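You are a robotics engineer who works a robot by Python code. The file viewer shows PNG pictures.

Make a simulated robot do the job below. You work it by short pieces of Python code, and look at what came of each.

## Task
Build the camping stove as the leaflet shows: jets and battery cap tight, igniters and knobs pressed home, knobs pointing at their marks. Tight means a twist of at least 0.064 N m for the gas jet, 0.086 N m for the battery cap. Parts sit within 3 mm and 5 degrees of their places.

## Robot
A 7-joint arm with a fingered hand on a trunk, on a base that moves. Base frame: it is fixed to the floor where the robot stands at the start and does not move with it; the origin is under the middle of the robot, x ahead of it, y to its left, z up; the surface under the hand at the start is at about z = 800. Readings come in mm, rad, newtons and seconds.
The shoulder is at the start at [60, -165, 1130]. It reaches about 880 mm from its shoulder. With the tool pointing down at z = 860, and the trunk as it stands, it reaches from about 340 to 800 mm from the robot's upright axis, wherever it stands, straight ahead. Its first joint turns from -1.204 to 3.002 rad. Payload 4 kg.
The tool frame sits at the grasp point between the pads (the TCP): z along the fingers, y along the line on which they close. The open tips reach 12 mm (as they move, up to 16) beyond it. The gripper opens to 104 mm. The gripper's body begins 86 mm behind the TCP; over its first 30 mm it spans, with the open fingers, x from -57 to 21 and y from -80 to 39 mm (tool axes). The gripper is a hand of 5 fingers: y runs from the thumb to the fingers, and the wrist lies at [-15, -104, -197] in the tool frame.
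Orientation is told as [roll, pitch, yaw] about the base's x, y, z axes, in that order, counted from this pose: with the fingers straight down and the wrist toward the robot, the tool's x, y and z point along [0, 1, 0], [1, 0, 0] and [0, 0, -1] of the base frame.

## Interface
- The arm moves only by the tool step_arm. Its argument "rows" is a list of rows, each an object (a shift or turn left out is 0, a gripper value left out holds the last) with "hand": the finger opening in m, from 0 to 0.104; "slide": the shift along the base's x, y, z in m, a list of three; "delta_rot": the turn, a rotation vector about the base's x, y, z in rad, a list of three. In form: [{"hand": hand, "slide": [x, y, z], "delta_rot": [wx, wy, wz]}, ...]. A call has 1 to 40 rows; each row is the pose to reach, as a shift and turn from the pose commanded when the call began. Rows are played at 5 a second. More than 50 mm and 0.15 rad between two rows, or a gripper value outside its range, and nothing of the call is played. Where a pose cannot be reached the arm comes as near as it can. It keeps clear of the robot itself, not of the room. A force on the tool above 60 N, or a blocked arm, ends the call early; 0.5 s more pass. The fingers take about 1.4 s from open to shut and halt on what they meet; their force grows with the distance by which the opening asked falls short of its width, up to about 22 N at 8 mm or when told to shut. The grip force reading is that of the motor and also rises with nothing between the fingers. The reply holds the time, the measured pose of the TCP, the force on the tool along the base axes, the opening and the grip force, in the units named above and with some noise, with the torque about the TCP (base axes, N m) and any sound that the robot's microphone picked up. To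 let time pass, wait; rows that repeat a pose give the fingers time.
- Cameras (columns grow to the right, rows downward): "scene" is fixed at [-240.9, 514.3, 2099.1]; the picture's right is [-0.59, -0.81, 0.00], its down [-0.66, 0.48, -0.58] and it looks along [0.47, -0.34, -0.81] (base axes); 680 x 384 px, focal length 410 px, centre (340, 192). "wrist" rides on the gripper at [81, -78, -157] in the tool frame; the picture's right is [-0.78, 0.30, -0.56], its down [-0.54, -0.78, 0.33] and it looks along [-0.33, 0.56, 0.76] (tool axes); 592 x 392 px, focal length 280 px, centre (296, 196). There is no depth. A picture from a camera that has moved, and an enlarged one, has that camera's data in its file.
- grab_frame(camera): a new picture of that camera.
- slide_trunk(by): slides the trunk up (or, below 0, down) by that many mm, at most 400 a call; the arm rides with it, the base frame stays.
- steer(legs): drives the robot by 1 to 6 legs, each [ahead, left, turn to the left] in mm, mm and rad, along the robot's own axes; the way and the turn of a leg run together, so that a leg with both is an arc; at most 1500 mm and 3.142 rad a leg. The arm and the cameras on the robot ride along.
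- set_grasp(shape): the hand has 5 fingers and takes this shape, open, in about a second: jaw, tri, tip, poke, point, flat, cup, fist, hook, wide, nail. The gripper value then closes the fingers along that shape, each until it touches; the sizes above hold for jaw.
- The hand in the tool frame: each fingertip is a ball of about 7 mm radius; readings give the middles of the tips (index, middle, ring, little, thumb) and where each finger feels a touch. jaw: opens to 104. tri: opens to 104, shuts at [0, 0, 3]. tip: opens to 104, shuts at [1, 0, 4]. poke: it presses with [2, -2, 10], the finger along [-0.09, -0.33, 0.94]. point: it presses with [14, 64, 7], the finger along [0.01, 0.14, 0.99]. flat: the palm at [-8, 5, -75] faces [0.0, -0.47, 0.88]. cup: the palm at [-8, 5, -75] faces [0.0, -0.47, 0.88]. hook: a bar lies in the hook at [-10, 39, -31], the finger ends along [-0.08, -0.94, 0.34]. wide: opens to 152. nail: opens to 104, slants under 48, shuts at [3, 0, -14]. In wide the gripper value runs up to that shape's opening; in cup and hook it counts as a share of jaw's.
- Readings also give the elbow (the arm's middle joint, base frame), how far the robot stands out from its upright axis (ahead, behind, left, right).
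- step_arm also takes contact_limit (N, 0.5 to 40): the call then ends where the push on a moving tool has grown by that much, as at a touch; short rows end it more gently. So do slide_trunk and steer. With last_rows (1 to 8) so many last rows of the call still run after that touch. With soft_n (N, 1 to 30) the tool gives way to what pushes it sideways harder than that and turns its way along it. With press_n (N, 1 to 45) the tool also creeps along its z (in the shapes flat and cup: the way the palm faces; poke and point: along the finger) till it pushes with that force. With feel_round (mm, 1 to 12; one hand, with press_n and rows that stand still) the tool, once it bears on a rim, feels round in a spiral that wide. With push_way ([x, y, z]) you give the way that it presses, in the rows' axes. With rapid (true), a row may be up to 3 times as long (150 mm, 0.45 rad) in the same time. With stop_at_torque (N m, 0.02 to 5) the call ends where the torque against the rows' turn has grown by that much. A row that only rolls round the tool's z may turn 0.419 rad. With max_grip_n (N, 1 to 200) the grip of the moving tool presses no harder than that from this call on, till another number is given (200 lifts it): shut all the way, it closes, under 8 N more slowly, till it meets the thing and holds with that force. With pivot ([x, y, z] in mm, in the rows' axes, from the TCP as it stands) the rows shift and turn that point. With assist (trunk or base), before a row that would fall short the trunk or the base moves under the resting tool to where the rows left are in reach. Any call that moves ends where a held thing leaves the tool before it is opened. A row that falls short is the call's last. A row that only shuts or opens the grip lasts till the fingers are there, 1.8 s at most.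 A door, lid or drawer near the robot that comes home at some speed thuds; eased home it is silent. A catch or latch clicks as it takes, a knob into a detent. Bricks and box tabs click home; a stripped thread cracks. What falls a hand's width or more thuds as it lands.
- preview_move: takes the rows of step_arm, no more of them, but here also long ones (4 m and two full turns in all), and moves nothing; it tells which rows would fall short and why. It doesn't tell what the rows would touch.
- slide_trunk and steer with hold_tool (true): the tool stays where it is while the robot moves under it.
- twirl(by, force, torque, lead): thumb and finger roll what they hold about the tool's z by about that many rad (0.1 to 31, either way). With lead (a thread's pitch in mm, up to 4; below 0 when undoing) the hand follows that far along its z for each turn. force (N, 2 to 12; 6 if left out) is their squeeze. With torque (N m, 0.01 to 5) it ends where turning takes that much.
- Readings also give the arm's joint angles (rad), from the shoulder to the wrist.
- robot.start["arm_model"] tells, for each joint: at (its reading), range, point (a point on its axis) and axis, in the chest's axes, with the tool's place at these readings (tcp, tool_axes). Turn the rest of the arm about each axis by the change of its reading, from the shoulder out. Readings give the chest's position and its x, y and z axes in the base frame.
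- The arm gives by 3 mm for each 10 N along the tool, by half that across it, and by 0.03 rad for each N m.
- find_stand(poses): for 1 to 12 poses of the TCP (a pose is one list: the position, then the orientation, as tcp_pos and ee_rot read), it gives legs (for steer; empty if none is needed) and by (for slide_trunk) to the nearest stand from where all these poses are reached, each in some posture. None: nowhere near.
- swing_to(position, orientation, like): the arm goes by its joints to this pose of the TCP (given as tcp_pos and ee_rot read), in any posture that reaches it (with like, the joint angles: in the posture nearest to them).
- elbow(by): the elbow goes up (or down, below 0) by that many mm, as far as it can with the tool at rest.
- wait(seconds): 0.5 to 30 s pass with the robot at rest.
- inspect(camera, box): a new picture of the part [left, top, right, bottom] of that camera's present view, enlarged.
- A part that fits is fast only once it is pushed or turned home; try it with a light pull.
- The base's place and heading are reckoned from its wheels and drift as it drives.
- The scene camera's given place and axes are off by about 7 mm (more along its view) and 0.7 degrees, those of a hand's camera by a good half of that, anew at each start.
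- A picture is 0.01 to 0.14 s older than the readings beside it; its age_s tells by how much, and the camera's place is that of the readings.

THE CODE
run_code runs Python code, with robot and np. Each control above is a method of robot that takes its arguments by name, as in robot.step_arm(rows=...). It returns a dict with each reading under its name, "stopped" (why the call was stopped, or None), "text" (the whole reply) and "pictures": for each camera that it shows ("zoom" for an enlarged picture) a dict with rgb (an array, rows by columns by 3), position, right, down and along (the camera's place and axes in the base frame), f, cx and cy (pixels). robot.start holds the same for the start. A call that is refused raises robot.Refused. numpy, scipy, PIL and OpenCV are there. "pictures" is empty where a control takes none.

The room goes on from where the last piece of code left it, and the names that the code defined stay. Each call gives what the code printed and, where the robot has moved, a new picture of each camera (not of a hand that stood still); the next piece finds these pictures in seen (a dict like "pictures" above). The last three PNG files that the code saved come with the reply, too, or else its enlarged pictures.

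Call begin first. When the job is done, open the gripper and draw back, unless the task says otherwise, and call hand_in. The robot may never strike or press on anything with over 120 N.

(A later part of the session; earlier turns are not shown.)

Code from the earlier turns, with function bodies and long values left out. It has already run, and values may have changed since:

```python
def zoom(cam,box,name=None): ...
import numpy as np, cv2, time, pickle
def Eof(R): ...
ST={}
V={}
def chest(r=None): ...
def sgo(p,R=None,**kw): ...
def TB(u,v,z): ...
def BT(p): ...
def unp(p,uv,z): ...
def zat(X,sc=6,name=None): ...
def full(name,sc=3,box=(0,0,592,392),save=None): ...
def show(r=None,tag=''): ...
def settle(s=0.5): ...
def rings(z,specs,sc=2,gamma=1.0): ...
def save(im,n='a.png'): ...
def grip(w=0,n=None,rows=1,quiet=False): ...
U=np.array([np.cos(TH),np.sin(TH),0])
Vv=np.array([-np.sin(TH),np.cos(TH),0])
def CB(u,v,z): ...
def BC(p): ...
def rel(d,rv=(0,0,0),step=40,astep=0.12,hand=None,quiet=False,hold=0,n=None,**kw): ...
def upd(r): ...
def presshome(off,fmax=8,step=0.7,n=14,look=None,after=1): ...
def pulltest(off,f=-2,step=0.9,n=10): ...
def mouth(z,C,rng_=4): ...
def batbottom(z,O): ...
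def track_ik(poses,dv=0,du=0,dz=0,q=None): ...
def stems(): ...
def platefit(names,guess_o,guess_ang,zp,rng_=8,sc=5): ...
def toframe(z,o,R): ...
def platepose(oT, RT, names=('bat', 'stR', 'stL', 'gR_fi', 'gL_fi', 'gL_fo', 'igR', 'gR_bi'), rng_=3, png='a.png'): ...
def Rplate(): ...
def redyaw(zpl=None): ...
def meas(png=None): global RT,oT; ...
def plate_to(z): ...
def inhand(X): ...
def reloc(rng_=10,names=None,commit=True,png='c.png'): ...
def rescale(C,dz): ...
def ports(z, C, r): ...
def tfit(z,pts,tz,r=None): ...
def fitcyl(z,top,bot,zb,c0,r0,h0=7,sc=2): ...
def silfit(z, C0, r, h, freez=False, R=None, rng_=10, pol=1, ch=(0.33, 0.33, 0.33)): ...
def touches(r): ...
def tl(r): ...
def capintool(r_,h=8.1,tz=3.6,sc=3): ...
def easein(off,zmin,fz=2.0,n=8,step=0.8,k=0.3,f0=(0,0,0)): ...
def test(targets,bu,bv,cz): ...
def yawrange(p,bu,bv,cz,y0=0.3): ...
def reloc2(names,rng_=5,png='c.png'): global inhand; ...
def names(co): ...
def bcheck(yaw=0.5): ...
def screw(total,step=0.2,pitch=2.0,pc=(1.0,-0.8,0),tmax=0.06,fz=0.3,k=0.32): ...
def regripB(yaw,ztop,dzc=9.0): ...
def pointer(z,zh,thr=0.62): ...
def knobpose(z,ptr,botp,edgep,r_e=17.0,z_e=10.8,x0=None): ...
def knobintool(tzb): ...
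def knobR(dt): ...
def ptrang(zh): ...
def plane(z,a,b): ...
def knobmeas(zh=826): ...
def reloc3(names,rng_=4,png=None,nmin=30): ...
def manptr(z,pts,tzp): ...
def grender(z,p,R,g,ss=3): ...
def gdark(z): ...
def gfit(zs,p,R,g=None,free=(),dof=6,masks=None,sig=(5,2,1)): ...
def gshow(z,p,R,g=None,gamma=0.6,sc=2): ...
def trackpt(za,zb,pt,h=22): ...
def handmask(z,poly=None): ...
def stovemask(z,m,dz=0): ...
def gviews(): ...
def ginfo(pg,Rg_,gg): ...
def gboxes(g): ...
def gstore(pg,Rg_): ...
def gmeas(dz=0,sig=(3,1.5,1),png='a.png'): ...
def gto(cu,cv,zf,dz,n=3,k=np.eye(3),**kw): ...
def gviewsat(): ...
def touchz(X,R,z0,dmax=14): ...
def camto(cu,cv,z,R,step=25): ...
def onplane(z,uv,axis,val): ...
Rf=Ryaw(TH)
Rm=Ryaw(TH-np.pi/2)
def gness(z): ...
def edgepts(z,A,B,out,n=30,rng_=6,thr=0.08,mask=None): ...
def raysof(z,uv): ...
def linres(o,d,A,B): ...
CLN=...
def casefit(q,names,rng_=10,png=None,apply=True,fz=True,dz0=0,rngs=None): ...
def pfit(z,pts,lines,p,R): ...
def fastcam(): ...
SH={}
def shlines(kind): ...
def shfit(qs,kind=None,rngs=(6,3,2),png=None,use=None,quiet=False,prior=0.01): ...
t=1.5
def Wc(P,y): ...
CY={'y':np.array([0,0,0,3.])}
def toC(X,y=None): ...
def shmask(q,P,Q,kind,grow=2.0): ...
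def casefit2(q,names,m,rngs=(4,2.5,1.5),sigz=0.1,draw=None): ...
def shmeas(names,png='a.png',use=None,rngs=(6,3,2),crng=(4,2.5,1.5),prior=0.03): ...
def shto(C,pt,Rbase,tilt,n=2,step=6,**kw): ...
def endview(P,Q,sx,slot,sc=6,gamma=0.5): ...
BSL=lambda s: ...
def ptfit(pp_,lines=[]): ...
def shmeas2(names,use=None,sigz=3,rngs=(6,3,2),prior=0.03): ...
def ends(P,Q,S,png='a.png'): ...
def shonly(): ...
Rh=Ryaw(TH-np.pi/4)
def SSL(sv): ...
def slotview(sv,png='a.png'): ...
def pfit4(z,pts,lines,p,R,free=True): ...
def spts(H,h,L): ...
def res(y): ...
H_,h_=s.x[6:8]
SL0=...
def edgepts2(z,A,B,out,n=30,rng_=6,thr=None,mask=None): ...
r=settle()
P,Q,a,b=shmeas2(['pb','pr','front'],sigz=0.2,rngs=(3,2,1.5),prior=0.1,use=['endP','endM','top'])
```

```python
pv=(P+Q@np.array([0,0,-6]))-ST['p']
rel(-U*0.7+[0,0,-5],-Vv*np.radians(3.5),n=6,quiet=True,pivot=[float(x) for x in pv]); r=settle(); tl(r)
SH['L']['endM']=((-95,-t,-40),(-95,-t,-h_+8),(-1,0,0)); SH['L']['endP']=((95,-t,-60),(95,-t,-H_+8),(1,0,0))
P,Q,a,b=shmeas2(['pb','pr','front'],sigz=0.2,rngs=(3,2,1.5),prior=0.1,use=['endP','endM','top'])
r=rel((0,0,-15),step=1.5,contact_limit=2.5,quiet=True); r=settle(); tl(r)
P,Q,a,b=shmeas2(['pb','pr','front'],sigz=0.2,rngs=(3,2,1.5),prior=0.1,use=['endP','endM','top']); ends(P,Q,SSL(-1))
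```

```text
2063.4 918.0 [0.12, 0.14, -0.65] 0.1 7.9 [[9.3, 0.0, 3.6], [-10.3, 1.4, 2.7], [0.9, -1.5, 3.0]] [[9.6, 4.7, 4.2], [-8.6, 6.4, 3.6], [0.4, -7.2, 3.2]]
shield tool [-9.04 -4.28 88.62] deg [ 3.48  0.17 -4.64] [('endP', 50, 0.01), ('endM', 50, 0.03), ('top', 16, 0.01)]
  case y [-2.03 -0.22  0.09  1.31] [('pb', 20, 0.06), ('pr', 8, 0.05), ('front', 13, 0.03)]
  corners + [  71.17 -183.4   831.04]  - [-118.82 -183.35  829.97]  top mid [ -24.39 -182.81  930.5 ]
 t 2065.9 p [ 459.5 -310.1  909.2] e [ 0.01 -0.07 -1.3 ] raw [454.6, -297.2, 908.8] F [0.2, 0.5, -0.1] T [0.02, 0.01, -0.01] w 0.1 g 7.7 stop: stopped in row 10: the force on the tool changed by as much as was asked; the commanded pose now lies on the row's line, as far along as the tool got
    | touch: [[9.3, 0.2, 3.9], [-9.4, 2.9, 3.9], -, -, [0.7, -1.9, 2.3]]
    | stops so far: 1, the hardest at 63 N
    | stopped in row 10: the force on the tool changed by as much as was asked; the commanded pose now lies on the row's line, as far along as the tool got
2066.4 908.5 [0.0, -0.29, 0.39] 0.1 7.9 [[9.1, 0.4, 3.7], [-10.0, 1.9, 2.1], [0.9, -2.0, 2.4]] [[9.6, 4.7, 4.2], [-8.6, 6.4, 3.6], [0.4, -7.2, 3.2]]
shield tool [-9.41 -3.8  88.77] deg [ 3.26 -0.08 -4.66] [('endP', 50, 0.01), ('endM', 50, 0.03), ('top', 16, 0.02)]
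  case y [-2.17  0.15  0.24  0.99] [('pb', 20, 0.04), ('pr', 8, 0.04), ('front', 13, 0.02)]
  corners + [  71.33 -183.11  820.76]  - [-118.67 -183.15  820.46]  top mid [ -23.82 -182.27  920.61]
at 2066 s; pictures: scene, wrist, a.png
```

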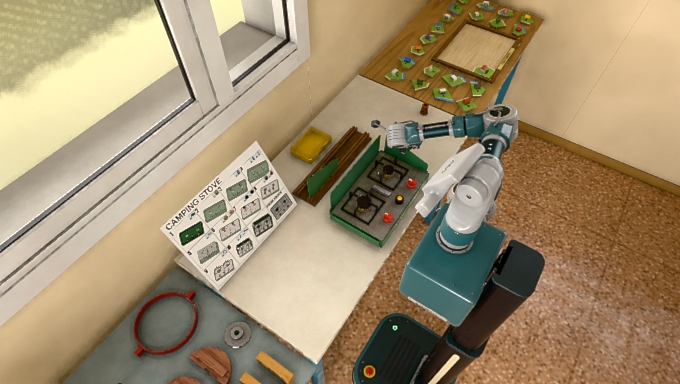

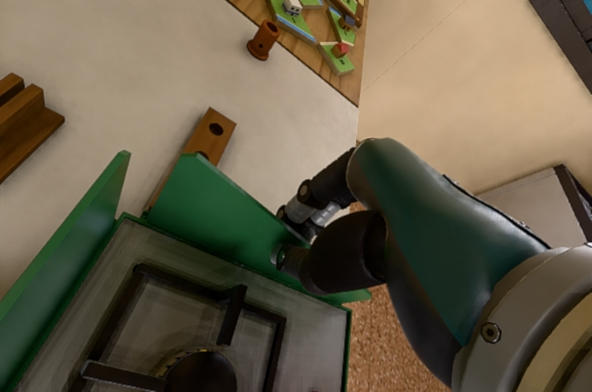

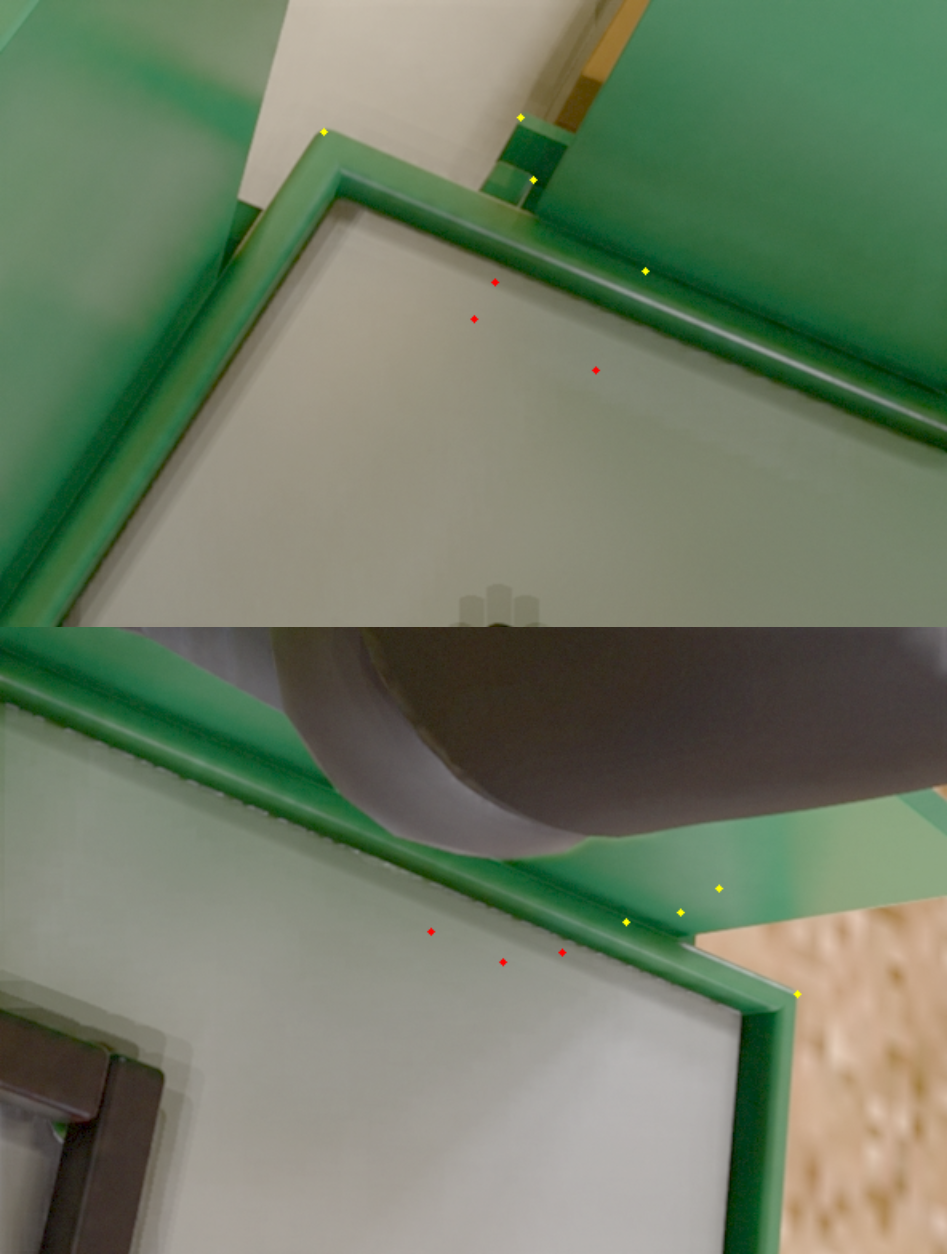

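```python
def seatrelease(names,up=45):
    for i in range(5):
        rel((0,0,-0.8),quiet=True); r=settle(); print(ST['p'][2].round(1),r['mean force'])
        if r['mean force'][2]>3.0: break
    P,Q,a,b=shmeas2(names,sigz=0.2,rngs=(3,2,1.5),prior=0.1,use=['endP','endM','top'])
    for i in range(5):
        rel((0,0,0.7),quiet=True); r=settle(); print(ST['p'][2].round(1),r['mean force'])
        if r['mean force'][2]<0.9: break
    P,Q,a,b=shmeas2(names,sigz=0.2,rngs=(3,2,1.5),prior=0.1,use=['endP','endM','top'])
    r=grip(22,8,quiet=True); r=settle(1.0); tl(r)
    P,Q,a,b=shmeas2(names,sigz=0.2,rngs=(4,2,1.5),prior=0.1,use=['endP','endM','top'])
    rel(-(ST['R'][:,2])*12,step=4,quiet=True,contact_limit=1.5)
    rel((0,0,up),step=6,quiet=True,contact_limit=1.5); r=settle(); tl(r)
    SH['o']=ST['R'].T@(P-ST['p']); SH['R']=ST['R'].T@Q
    return shmeas2(names,sigz=0.2,rngs=(4,2,1.5),prior=0.1,use=['endP','endM','top'])
P,Q,a,b=seatrelease(['pb','pr','front']); save(V['cur']['rgb'],'a.png')
```

```text
907.9 [-0.2, 0.21, 1.7]
907.9 [-0.75, -0.13, 1.75]
907.1 [-0.84, -0.57, 4.17]
shield tool [-9.7  -4.26 88.31] deg [ 3.63 -0.13 -4.69] [('endP', 50, 0.01), ('endM', 50, 0.02), ('top', 16, 0.02)]
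  case y [-2.7   0.1   0.36  1.67] [('pb', 19, 0.04), ('pr', 8, 0.05), ('front', 13, 0.02)]
  corners + [  71.39 -183.36  820.29]  - [-118.61 -183.22  820.37]  top mid [ -23.56 -182.93  920.33]
908.0 [-0.1, -0.2, 3.86]
908.1 [0.58, 0.68, 3.1]
907.7 [0.19, 0.62, 0.17]
shield tool [-9.61 -3.9  88.42] deg [ 3.85 -0.12 -4.65] [('endP', 50, 0.01), ('endM', 50, 0.03), ('top', 15, 0.02)]
  case y [-2.4   0.35  0.3   1.55] [('pb', 20, 0.04), ('pr', 8, 0.03), ('front', 13, 0.02)]
  corners + [  70.79 -183.29  820.76]  - [-119.21 -183.21  820.72]  top mid [ -24.23 -183.44  920.74]
2074.3 907.5 [-0.2, -0.05, -0.18] 20.8 0.0 [] [[9.1, 18.4, 3.4], [-7.6, 18.3, 4.0], [-0.2, -18.7, 2.8]]
shield tool [-9.74 -1.76 87.51] deg [ 3.65 -0.1  -4.05] [('endP', 50, 0.01), ('endM', 15, 0.02), ('top', 15, 0.01)]
  case y [-1.88  0.1   0.33  1.15] [('pb', 19, 0.04), ('pr', 7, 0.02), ('front', 13, 0.01)]
  corners + [  70.95 -186.52  821.35]  - [-119.04 -184.42  820.9 ]  top mid [ -24.28 -185.2   921.13]
2078.2 965.0 [0.11, 0.23, 0.56] 20.8 0.0 [] [[9.1, 18.4, 3.4], [-7.6, 18.3, 4.0], [-0.2, -18.7, 2.8]]
shield tool [ -9.89  -5.2  145.23] deg [ 3.58 -0.13 -4.14] [('endP', 50, 0.02), ('top', 24, 0.04)]
  case y [-2.22  0.66  1.    1.72] [('pb', 21, 0.07), ('pr', 9, 0.04), ('front', 14, 0.02)]
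  corners + [  70.95 -186.36  821.47]  - [-119.04 -184.54  821.4 ]  top mid [ -24.08 -185.09  921.44]
at 2078 s; pictures: scene, wrist, a.png
```

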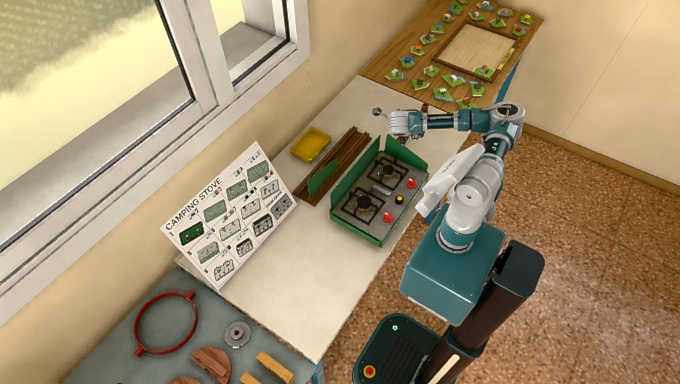

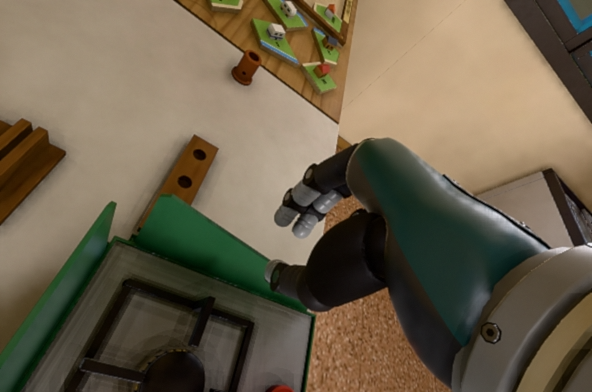

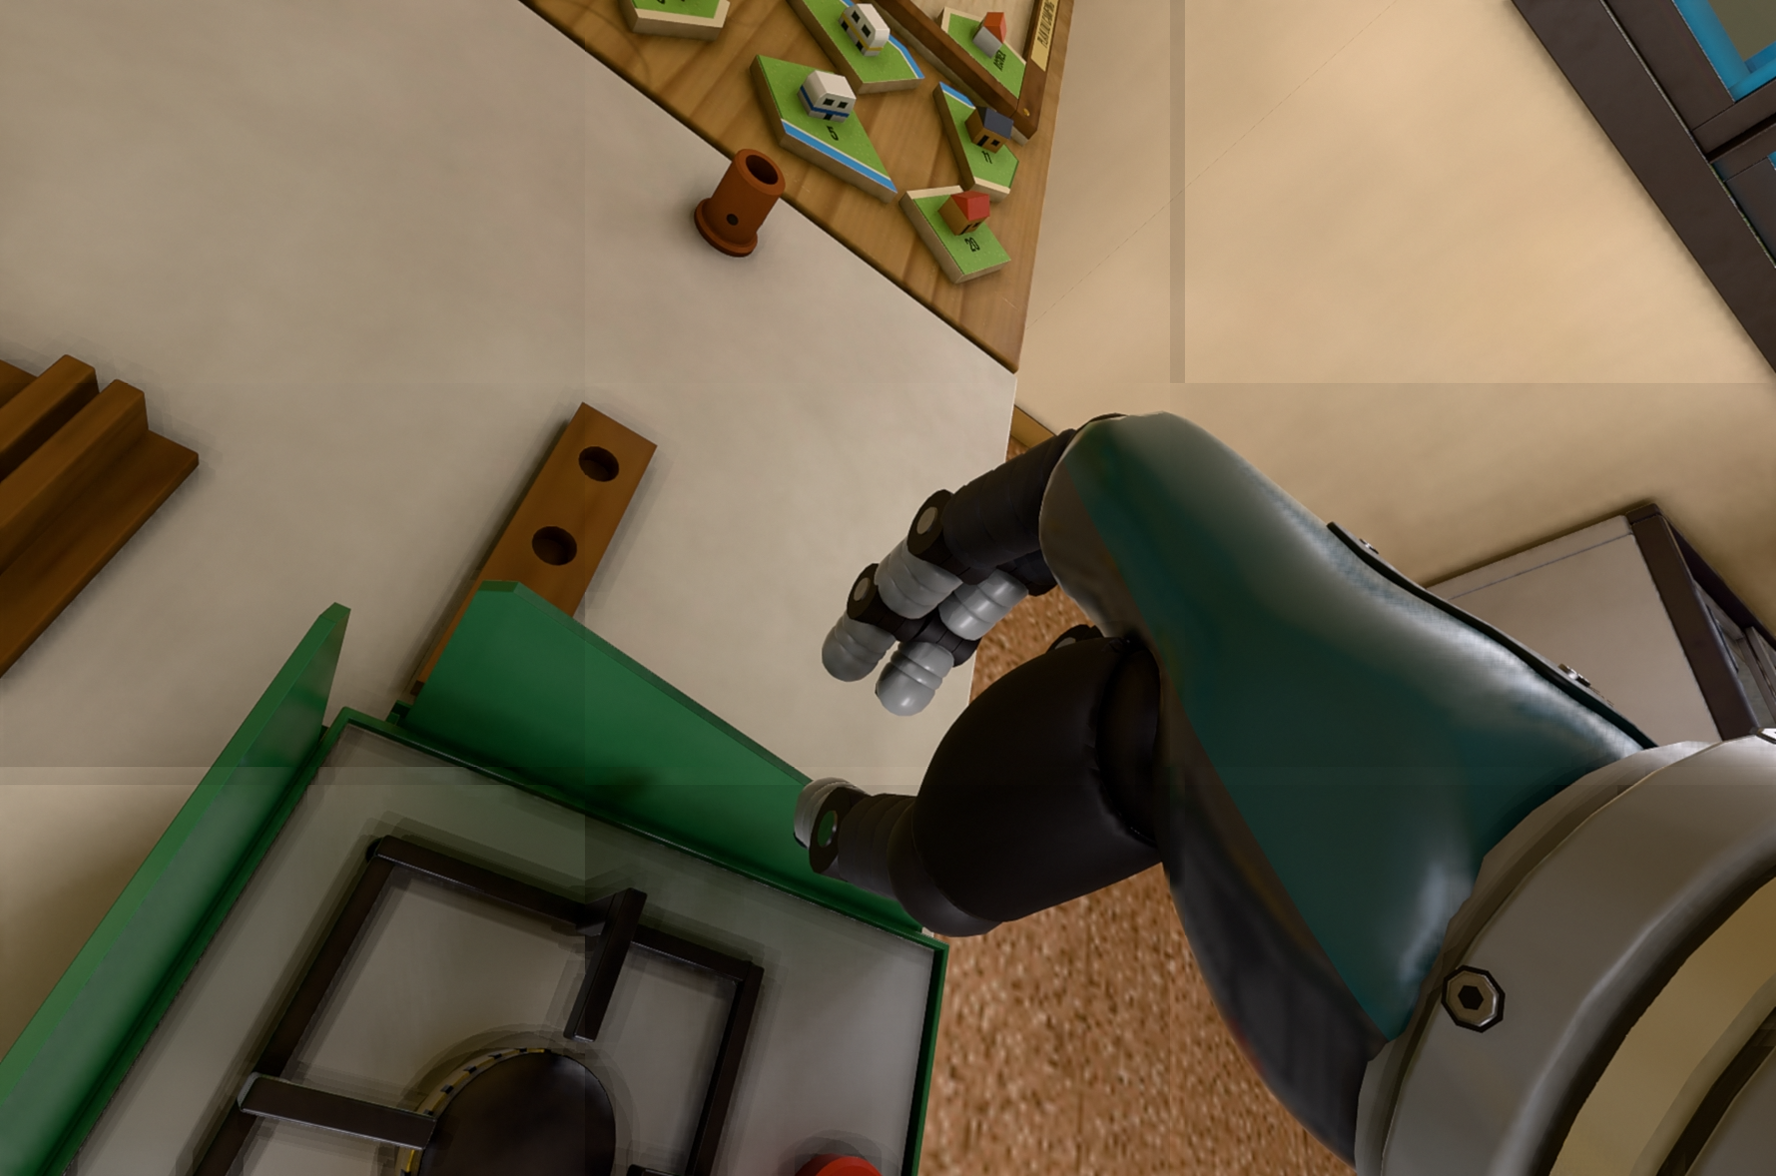

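```python
camto(60,-183,1000,Rm)
q=full('lr1',3,save='a.png')
```

```text
cam [  60.69 -185.46 1160.26] tcp [ -16.88 -263.97 1000.63]
at 2080 s; pictures: scene, wrist, a.png
```

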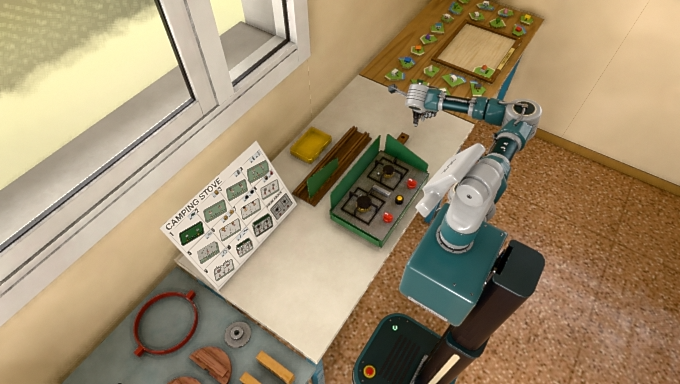

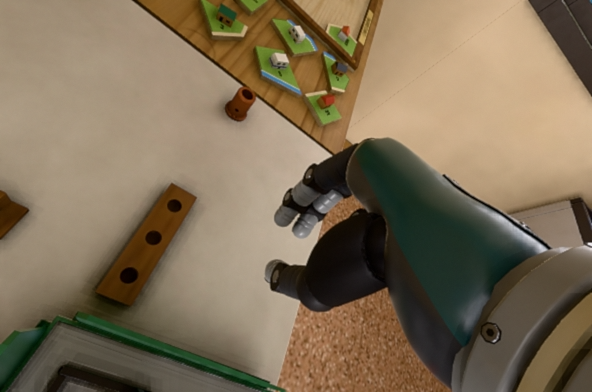

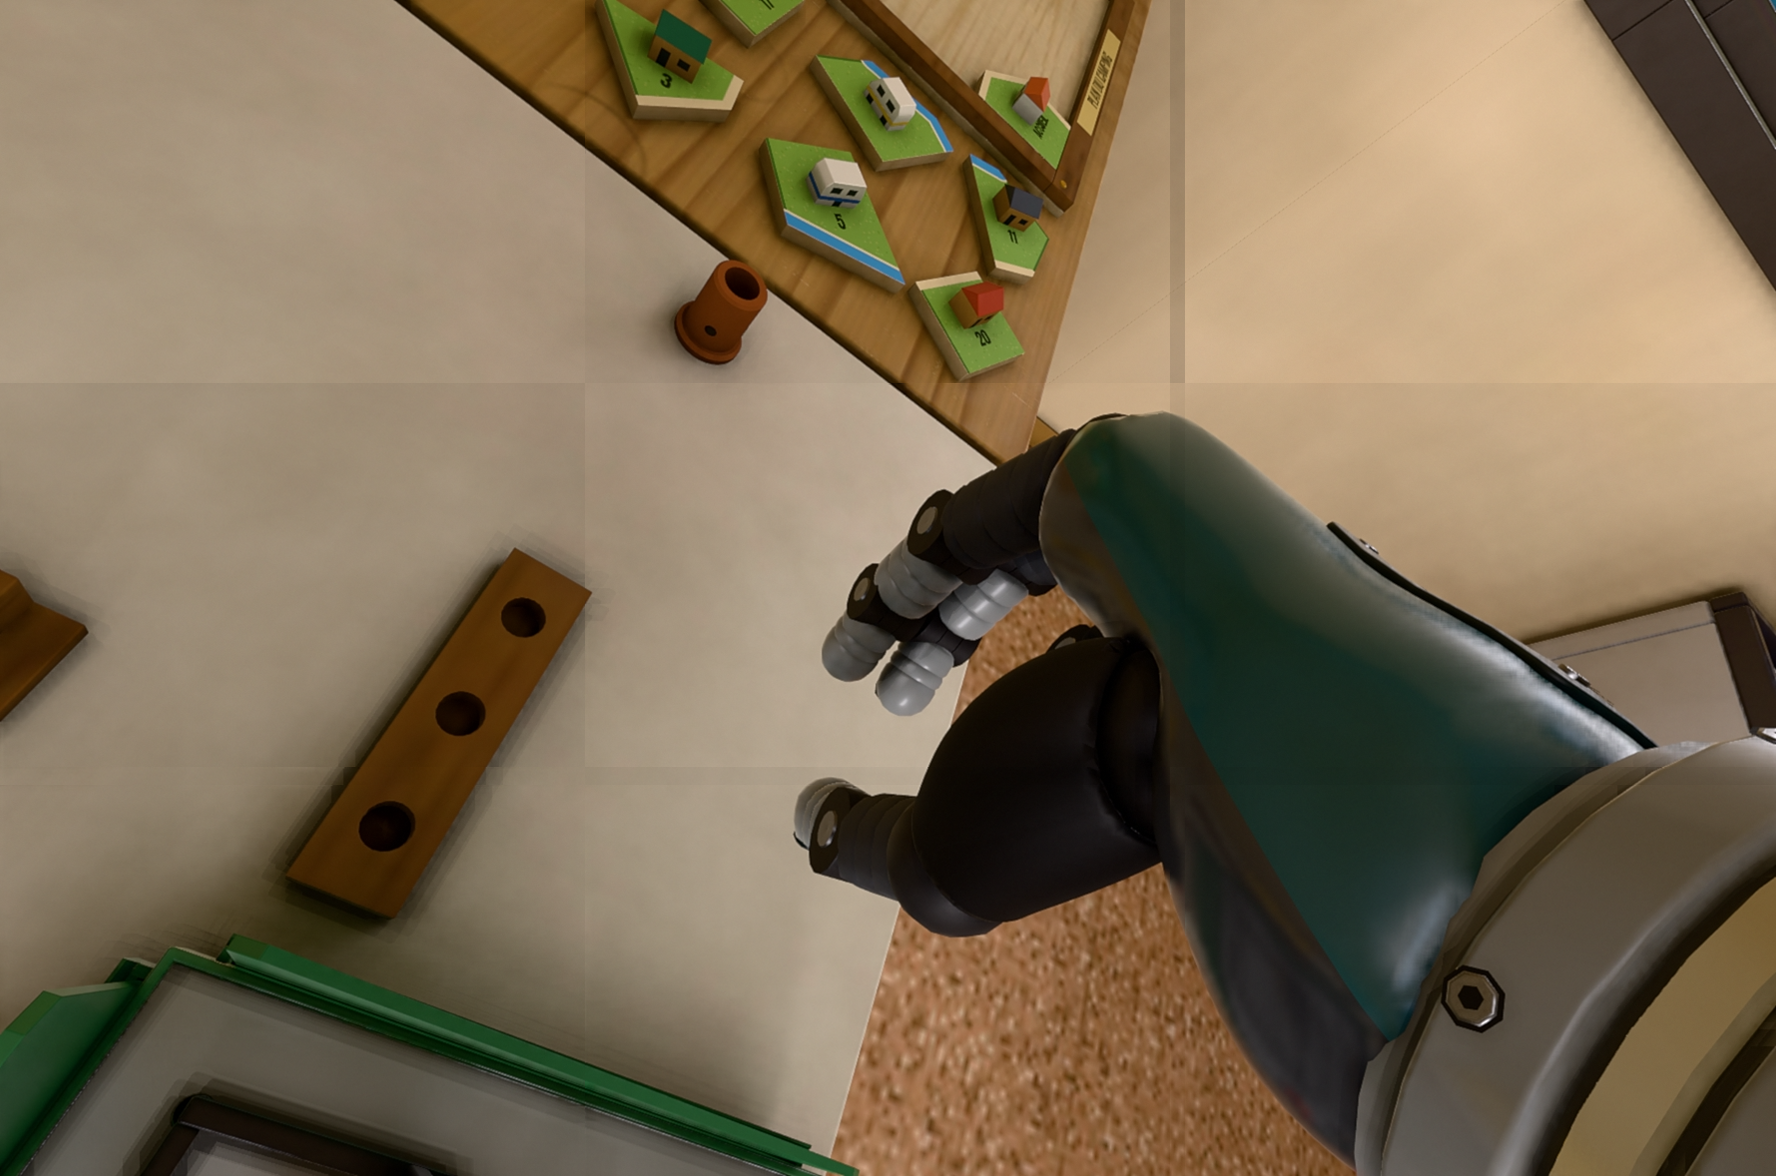

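```python
za=zat(CB(66,-184,900),6); zb=zat(CB(-100,-184,870),6); V['lra']=za; V['lrb']=zb
save(rings(za,[],2,0.5),'a.png')
if zb is not None: save(rings(zb,[],2,0.5),'b.png')
```

```text
at 2080 s; pictures: a.png, b.png
```

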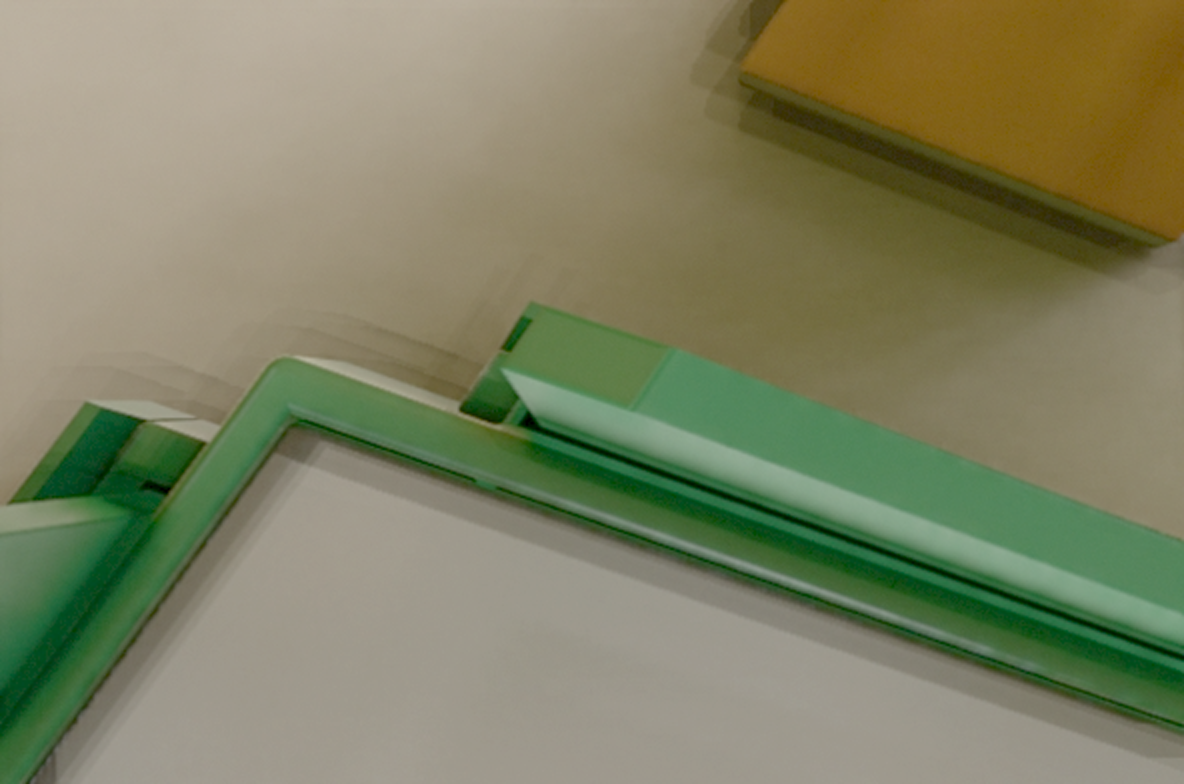

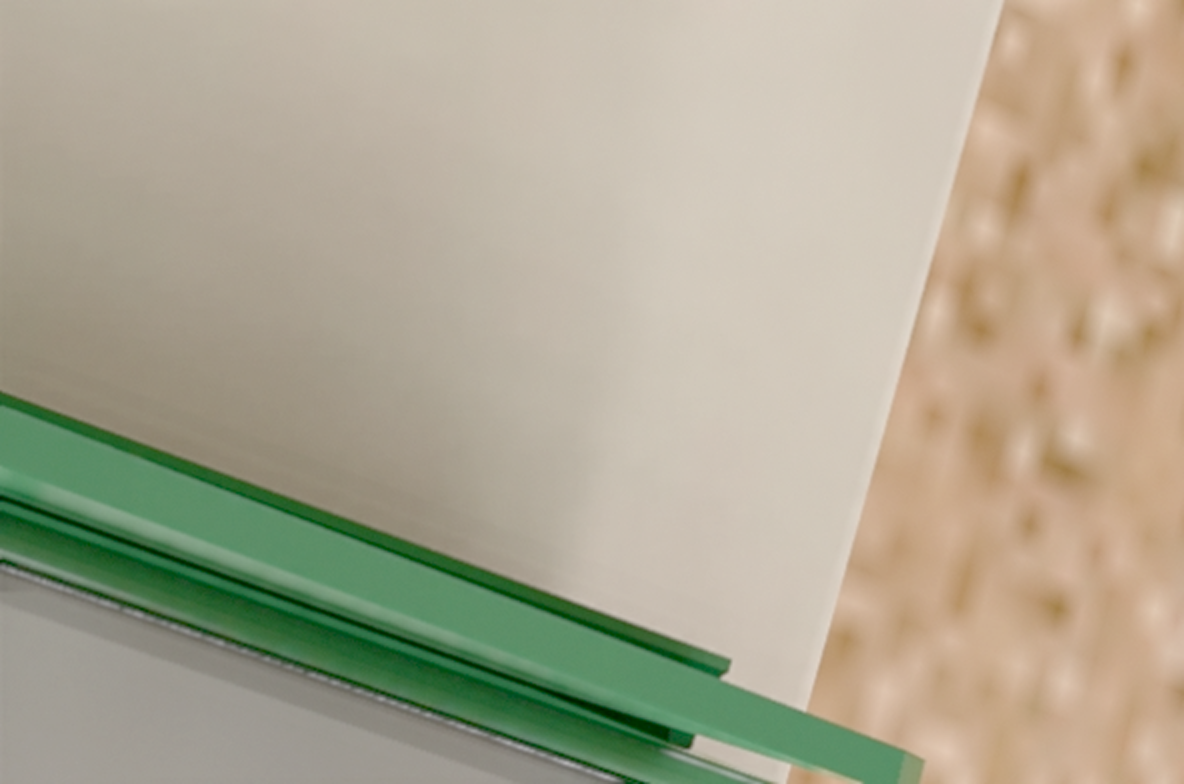

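```python
za=V['lra']; dzz=1.5
def atz(z,uv,h): return BC(unp(z,[np.array(uv)/2],h-dzz)[0])
rc=atz(za,(278,356),850); off=np.array([86,-180,0])-rc*[1,1,0]
for nm,uv,h in (('inner top',(501,368),942),('outer top',(537,306),942),('inner bottom',(539,426),820),('lip outer',(531,301),848.6),('wall foot',(526,436),820)):
    print(nm,(atz(za,uv,h)+off).round(2))
```

```text
inner top [  70.6  -184.11  940.5 ]
outer top [  70.89 -186.97  940.5 ]
inner bottom [  70.88 -180.82  818.5 ]
lip outer [  75.19 -187.81  847.1 ]
wall foot [  71.23 -179.96  818.5 ]
at 2080 s; pictures: none, as the robot has not moved
```

```python
print(ST['r']['text'])
sc_=robot.grab_frame(camera='scene')['pictures']['scene']
for nm,uv,h in (('table FL corner',(316,362),800),('left leg low',(318,383),500),('base front-left',(354,372),250),('base front-right',(392,316),250)):
    print(nm,BT(unp(sc_,[uv],h)[0]).round(0))
tg=[('pick',TB(531,-193,897),Rf),('pick hi',TB(531,-193,1062),Rf),('mid',TB(330,-40,1060),Rh),('place hi',TB(320,-84,1000),Rm),('place',TB(326,-84,910),Rm)]
for b in ((-68,300,1240),(-100,330,1240),(-100,250,1240),(-68,380,1240),(-140,250,1260)):
    print(b); test(tg,*b)
z=zoom('scene',[230,264,443,384]); save(z['rgb'],'a.png')
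```

```text
time: 2080.0
tcp_pos: [482.5, -373.3, 1002.0]
ee_rot: [0.003, 0.002, -1.212]
ft_force: [-0.1, 0.2, -0.4]
mean force: [-0.13, -0.27, -0.25]
torque: [0.02, -0.01, 0.01]
width: 20.8
gripper_force: 0.1
shape: tri
fingertips: [[9.1, 18.4, 3.4], [-7.6, 18.3, 4.0], [-25.2, -6.6, -55.8], [-36.1, -8.4, -61.4], [-0.2, -18.7, 2.8]]
joint angles: [0.972, 1.662, -1.114, 1.806, 0.949, -1.55, 1.794]
elbow: [144.2, -419.0, 1248.3]
trunk travel left (down, up): [-728.0, 182.0]
robot x, y, heading: [-87.8, 33.1, 0.369]
stands out: [416.0, 240.0, 240.0, 642.0]
chest position: [-84.6, 28.9, 1233.5]
chest axes: [[0.9326, 0.3609, -0.0011], [-0.3609, 0.9326, 0.0044], [0.0026, -0.0037, 1.0]]
stops so far: 1, the hardest at 63 N
table FL corner [180. 355. 800.]
left leg low [184. 360. 500.]
base front-left [119. 209. 250.]
base front-right [102. -88. 250.]
(-68, 300, 1240)
   pick | near: e0 m1.12 j4 [ 0.97  1.2  -1.15  1.16  1.49 -0.71 -0.09] elbow [ 117. -169. 1166.] | best [(np.float64(1.12), 4), (np.float64(1.12), 4)]
   pick hi | near: e0 m0.90 j6 [ 1.18  1.26 -0.96  1.26  1.41 -1.11 -0.04] elbow [ 112. -178. 1204.] | best [(np.float64(0.9), 6), (np.float64(0.37), 1)]
   mid | near: e0 m0.12 j4 [ 1.04  1.57 -0.97  2.39  0.97 -1.64  1.58] elbow [  17. -201. 1241.] | best [(np.float64(0.12), 4), (np.float64(0.12), 4)]
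   place hi | near: e0 m0.06 j6 [ 1.33  1.42 -1.46  2.19  1.   -1.94  2.29] elbow [  67. -193. 1225.] | best [(np.float64(0.32), 4), (np.float64(0.06), 6)]
   place | near: e0 m0.22 j6 [ 1.04  1.34 -1.42  2.09  0.83 -1.79  2.37] elbow [  81. -186. 1193.] | best [(np.float64(0.23), 6), (np.float64(0.23), 1)]
(-100, 330, 1240)
   pick | near: e0 m0.82 j4 [ 1.02  1.06 -1.08  0.86  1.57 -0.78 -0.33] elbow [ 125. -116. 1152.] | best [(np.float64(0.82), 4), (np.float64(0.82), 4)]
   pick hi | near: e0 m0.87 j6 [ 1.26  1.13 -0.95  0.99  1.4  -1.14 -0.21] elbow [ 121. -128. 1201.] | best [(np.float64(0.87), 6), (np.float64(0.68), 6)]
   mid | near: e0 m0.26 j4 [ 1.06  1.55 -0.99  2.25  0.96 -1.57  1.48] elbow [  -9. -170. 1237.] | best [(np.float64(0.26), 4), (np.float64(0.26), 4)]
   place hi | near: e0 m0.12 j6 [ 1.32  1.4  -1.43  2.05  0.96 -1.89  2.17] elbow [  42. -161. 1222.] | best [(np.float64(0.47), 4), (np.float64(0.39), 2)]
   place | near: e0 m0.27 j6 [ 1.04  1.32 -1.38  1.95  0.82 -1.73  2.26] elbow [  55. -154. 1190.] | best [(np.float64(0.41), 6), (np.float64(0.38), 6)]
(-100, 250, 1240)
   pick | near: e0 m1.14 j4 [ 1.01  1.11 -1.16  1.18  1.34 -0.74  0.07] elbow [ 112. -204. 1156.] | best [(np.float64(1.14), 4), (np.float64(0.41), 2)]
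   pick hi | near: e0 m0.87 j6 [ 1.22  1.15 -0.98  1.28  1.3  -1.14  0.08] elbow [ 112. -213. 1197.] | best [(np.float64(0.87), 6), (np.float64(0.33), 6)]
   mid | near: e0 m0.17 j4 [ 1.39  1.34 -1.31  2.35  0.96 -1.78  1.7 ] elbow [  60. -236. 1227.] | best [(np.float64(0.17), 4), (np.float64(0.17), 4)]
   place hi | near: e0 m0.10 j6 [ 1.75  1.21 -1.92  2.13  1.14 -1.91  2.47] elbow [ 102. -220. 1257.] | best [(np.float64(0.33), 2), (np.float64(0.11), 6)]
   place | near: e0 m0.17 j6 [ 1.28  1.17 -1.65  2.04  0.92 -1.83  2.49] elbow [ 110. -214. 1194.] | best [(np.float64(0.2), 6), (np.float64(0.18), 6)]
(-68, 380, 1240)
   pick | near: e0 m0.74 j4 [ 0.98  1.11 -1.04  0.78  1.71 -0.8  -0.52] elbow [ 141.  -76. 1155.] | best [(np.float64(0.74), 4), (np.float64(0.74), 4)]
   pick hi | near: e0 m0.86 j6 [ 1.24  1.19 -0.93  0.92  1.48 -1.15 -0.35] elbow [ 134.  -89. 1205.] | best [(np.float64(0.88), 4), (np.float64(0.86), 6)]
   mid | near: e0 m0.26 j4 [ 0.97  1.78 -0.99  2.25  1.02 -1.35  1.4 ] elbow [ -42. -118. 1279.] | best [(np.float64(0.26), 4), (np.float64(0.26), 4)]
   place hi | near: e0 m0.23 j6 [ 0.97  1.56 -1.11  2.07  0.94 -1.78  2.06] elbow [  19. -120. 1235.] | best [(np.float64(0.45), 4), (np.float64(0.23), 2)]
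   place | near: e0 m0.40 j6 [ 0.88  1.48 -1.26  1.97  0.81 -1.61  2.18] elbow [  41. -117. 1211.] | best [(np.float64(0.4), 6), (np.float64(0.39), 1)]
(-140, 250, 1260)
   pick | near: e0 m0.88 j4 [ 1.05  0.94 -1.15  0.92  1.39 -0.74 -0.08] elbow [ 115. -172. 1159.] | best [(np.float64(0.88), 4), (np.float64(0.88), 4)]
   pick hi | near: e0 m0.91 j6 [ 1.25  1.02 -1.    1.08  1.28 -1.1  -0.  ] elbow [ 111. -189. 1209.] | best [(np.float64(0.91), 6), (np.float64(0.1), 1)]
   mid | near: e0 m0.28 j6 [ 1.36  1.26 -1.35  2.21  0.89 -1.72  1.67] elbow [  46. -227. 1238.] | best [(np.float64(0.3), 4), (np.float64(0.3), 4)]
   place hi | near: e0 m0.16 j6 [ 1.66  1.12 -1.87  1.98  1.1  -1.85  2.43] elbow [  90. -206. 1268.] | best [(np.float64(0.25), 1), (np.float64(0.16), 6)]
   place | near: e0 m0.22 j6 [ 1.24  1.07 -1.63  1.87  0.89 -1.79  2.44] elbow [  95. -197. 1200.] | best [(np.float64(0.22), 6), (np.float64(0.22), 6)]
at 2080 s; pictures: a.png
```

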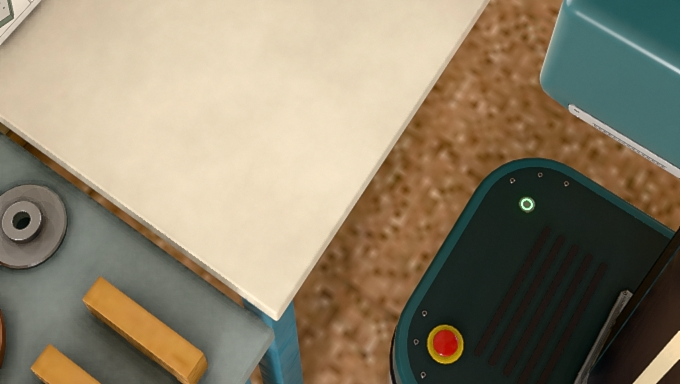

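```python
sgo(TB(340,-420,1060),Rf,step=25,astep=0.1,quiet=True); settle()
r=upd(robot.steer(legs=[[-32,0,0],[0,290,0]])); show(r); print(BT(chest()[0]),BT(ST['p']),Eof(ST['R']))
sgo(CB(-10,20,1030),Rf,step=25,quiet=True); settle()
q=full('rl',3); y=casefit(q,['pb','pl','pr','left','front'],8,'a.png',apply=False,dz0=1)
```

```text
t 2087.0 p [ 331.8  -14.7 1062.7] e [ 0.   -0.01  0.36] raw [324.1, -5.9, 1061.4] F [-1.0, 1.1, 0.2] T [-0.04, -0.04, -0.02] w 20.8 g 0.0 stop: None
    | stops so far: 1, the hardest at 63 N
[-106.97  345.88 1236.3 ] [ 305.94 -129.25 1062.65] [ 0.   -0.01  0.36]
casefit du,dv [-0.65  1.96] yaw mrad 4.1 dz -1.2 [('pb', 8, 0.09), ('pl', 46, 0.17), ('pr', 1, 1.56), ('left', 42, 0.23), ('front', 11, 0.03)]
at 2089 s; pictures: scene, wrist, a.png
```

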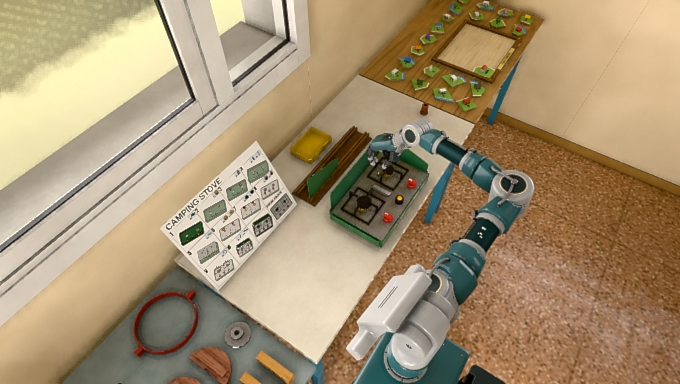

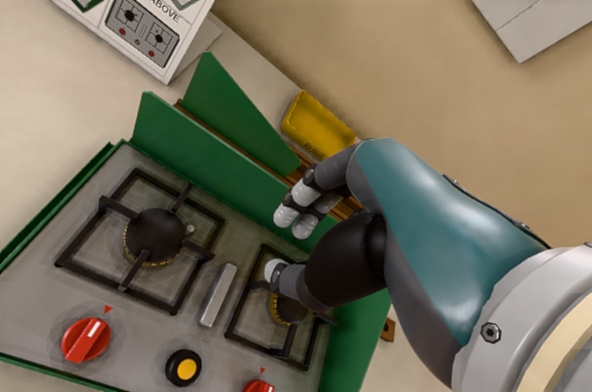

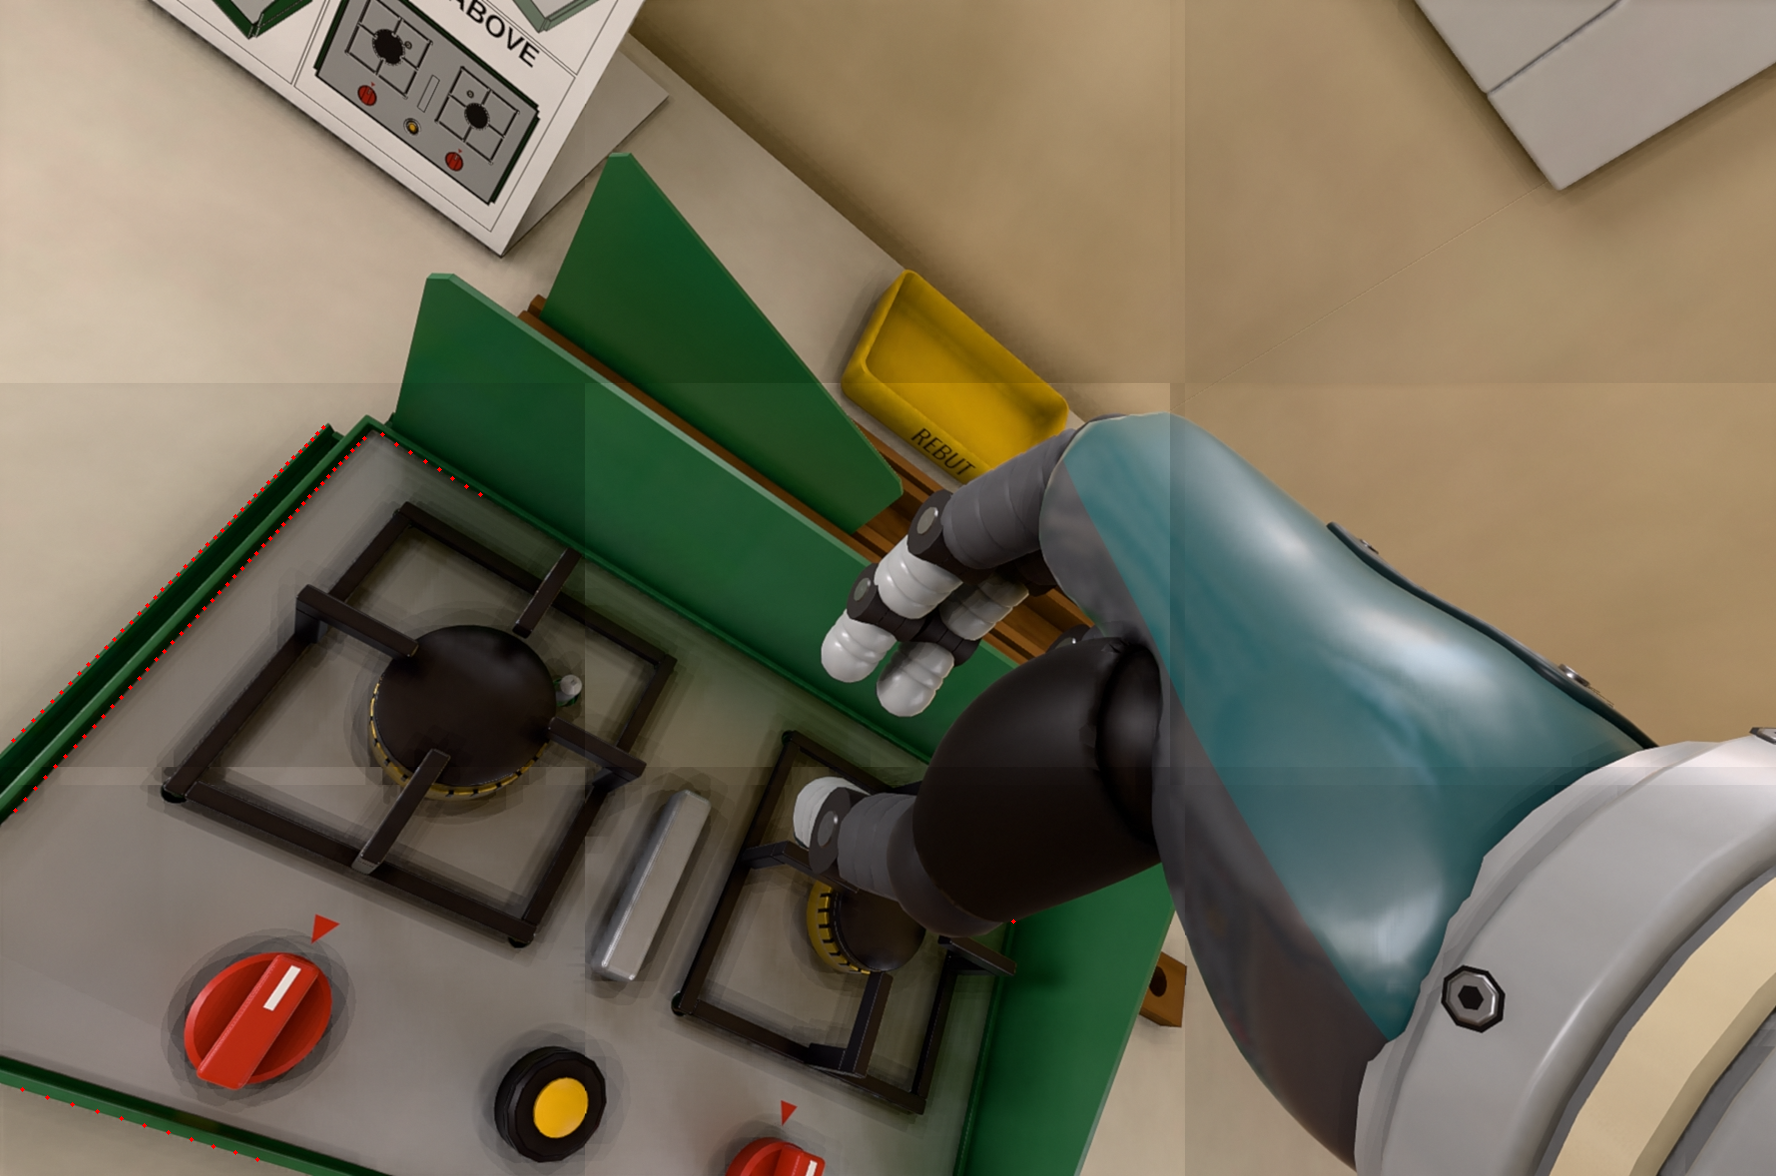

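```python
y=casefit(q,['pb','pl','left','front'],4,None,apply=True,dz0=0)
sgo(CB(-20,190,1040),Rm,step=25,astep=0.1,quiet=True)
sgo(CB(-14,183,975),Rm,step=20,quiet=True); r=settle(); print(r['joint angles'],BT(np.array(r['elbow'])))
CLN['rl']=((-130,177.3,850),(82,177.3,850),(0,-1,0))
q=full('ls1',3); CY['y']=casefit(q,['pb','rl','front'],6,'b.png',apply=False,dz0=0); slotview(1)
```

```text
casefit du,dv [-0.65  1.97] yaw mrad 4.0 dz -1.16 [('pb', 8, 0.08), ('pl', 46, 0.18), ('left', 42, 0.23), ('front', 11, 0.03)]
drift [  7.53 -14.24 -14.53] res [-0.  0. -0.  0.  0.  0.  0.  0.]
[1.021, 1.368, -1.171, 2.03, 0.88, -1.876, 2.15] [  35.84 -140.47 1202.8 ]
casefit du,dv [-1.69 -2.16] yaw mrad -1.7 dz 3.59 [('pb', 60, 0.17), ('rl', 39, 0.07), ('front', 6, 0.02)]
at 2094 s; pictures: scene, wrist, b.png, a.png
```

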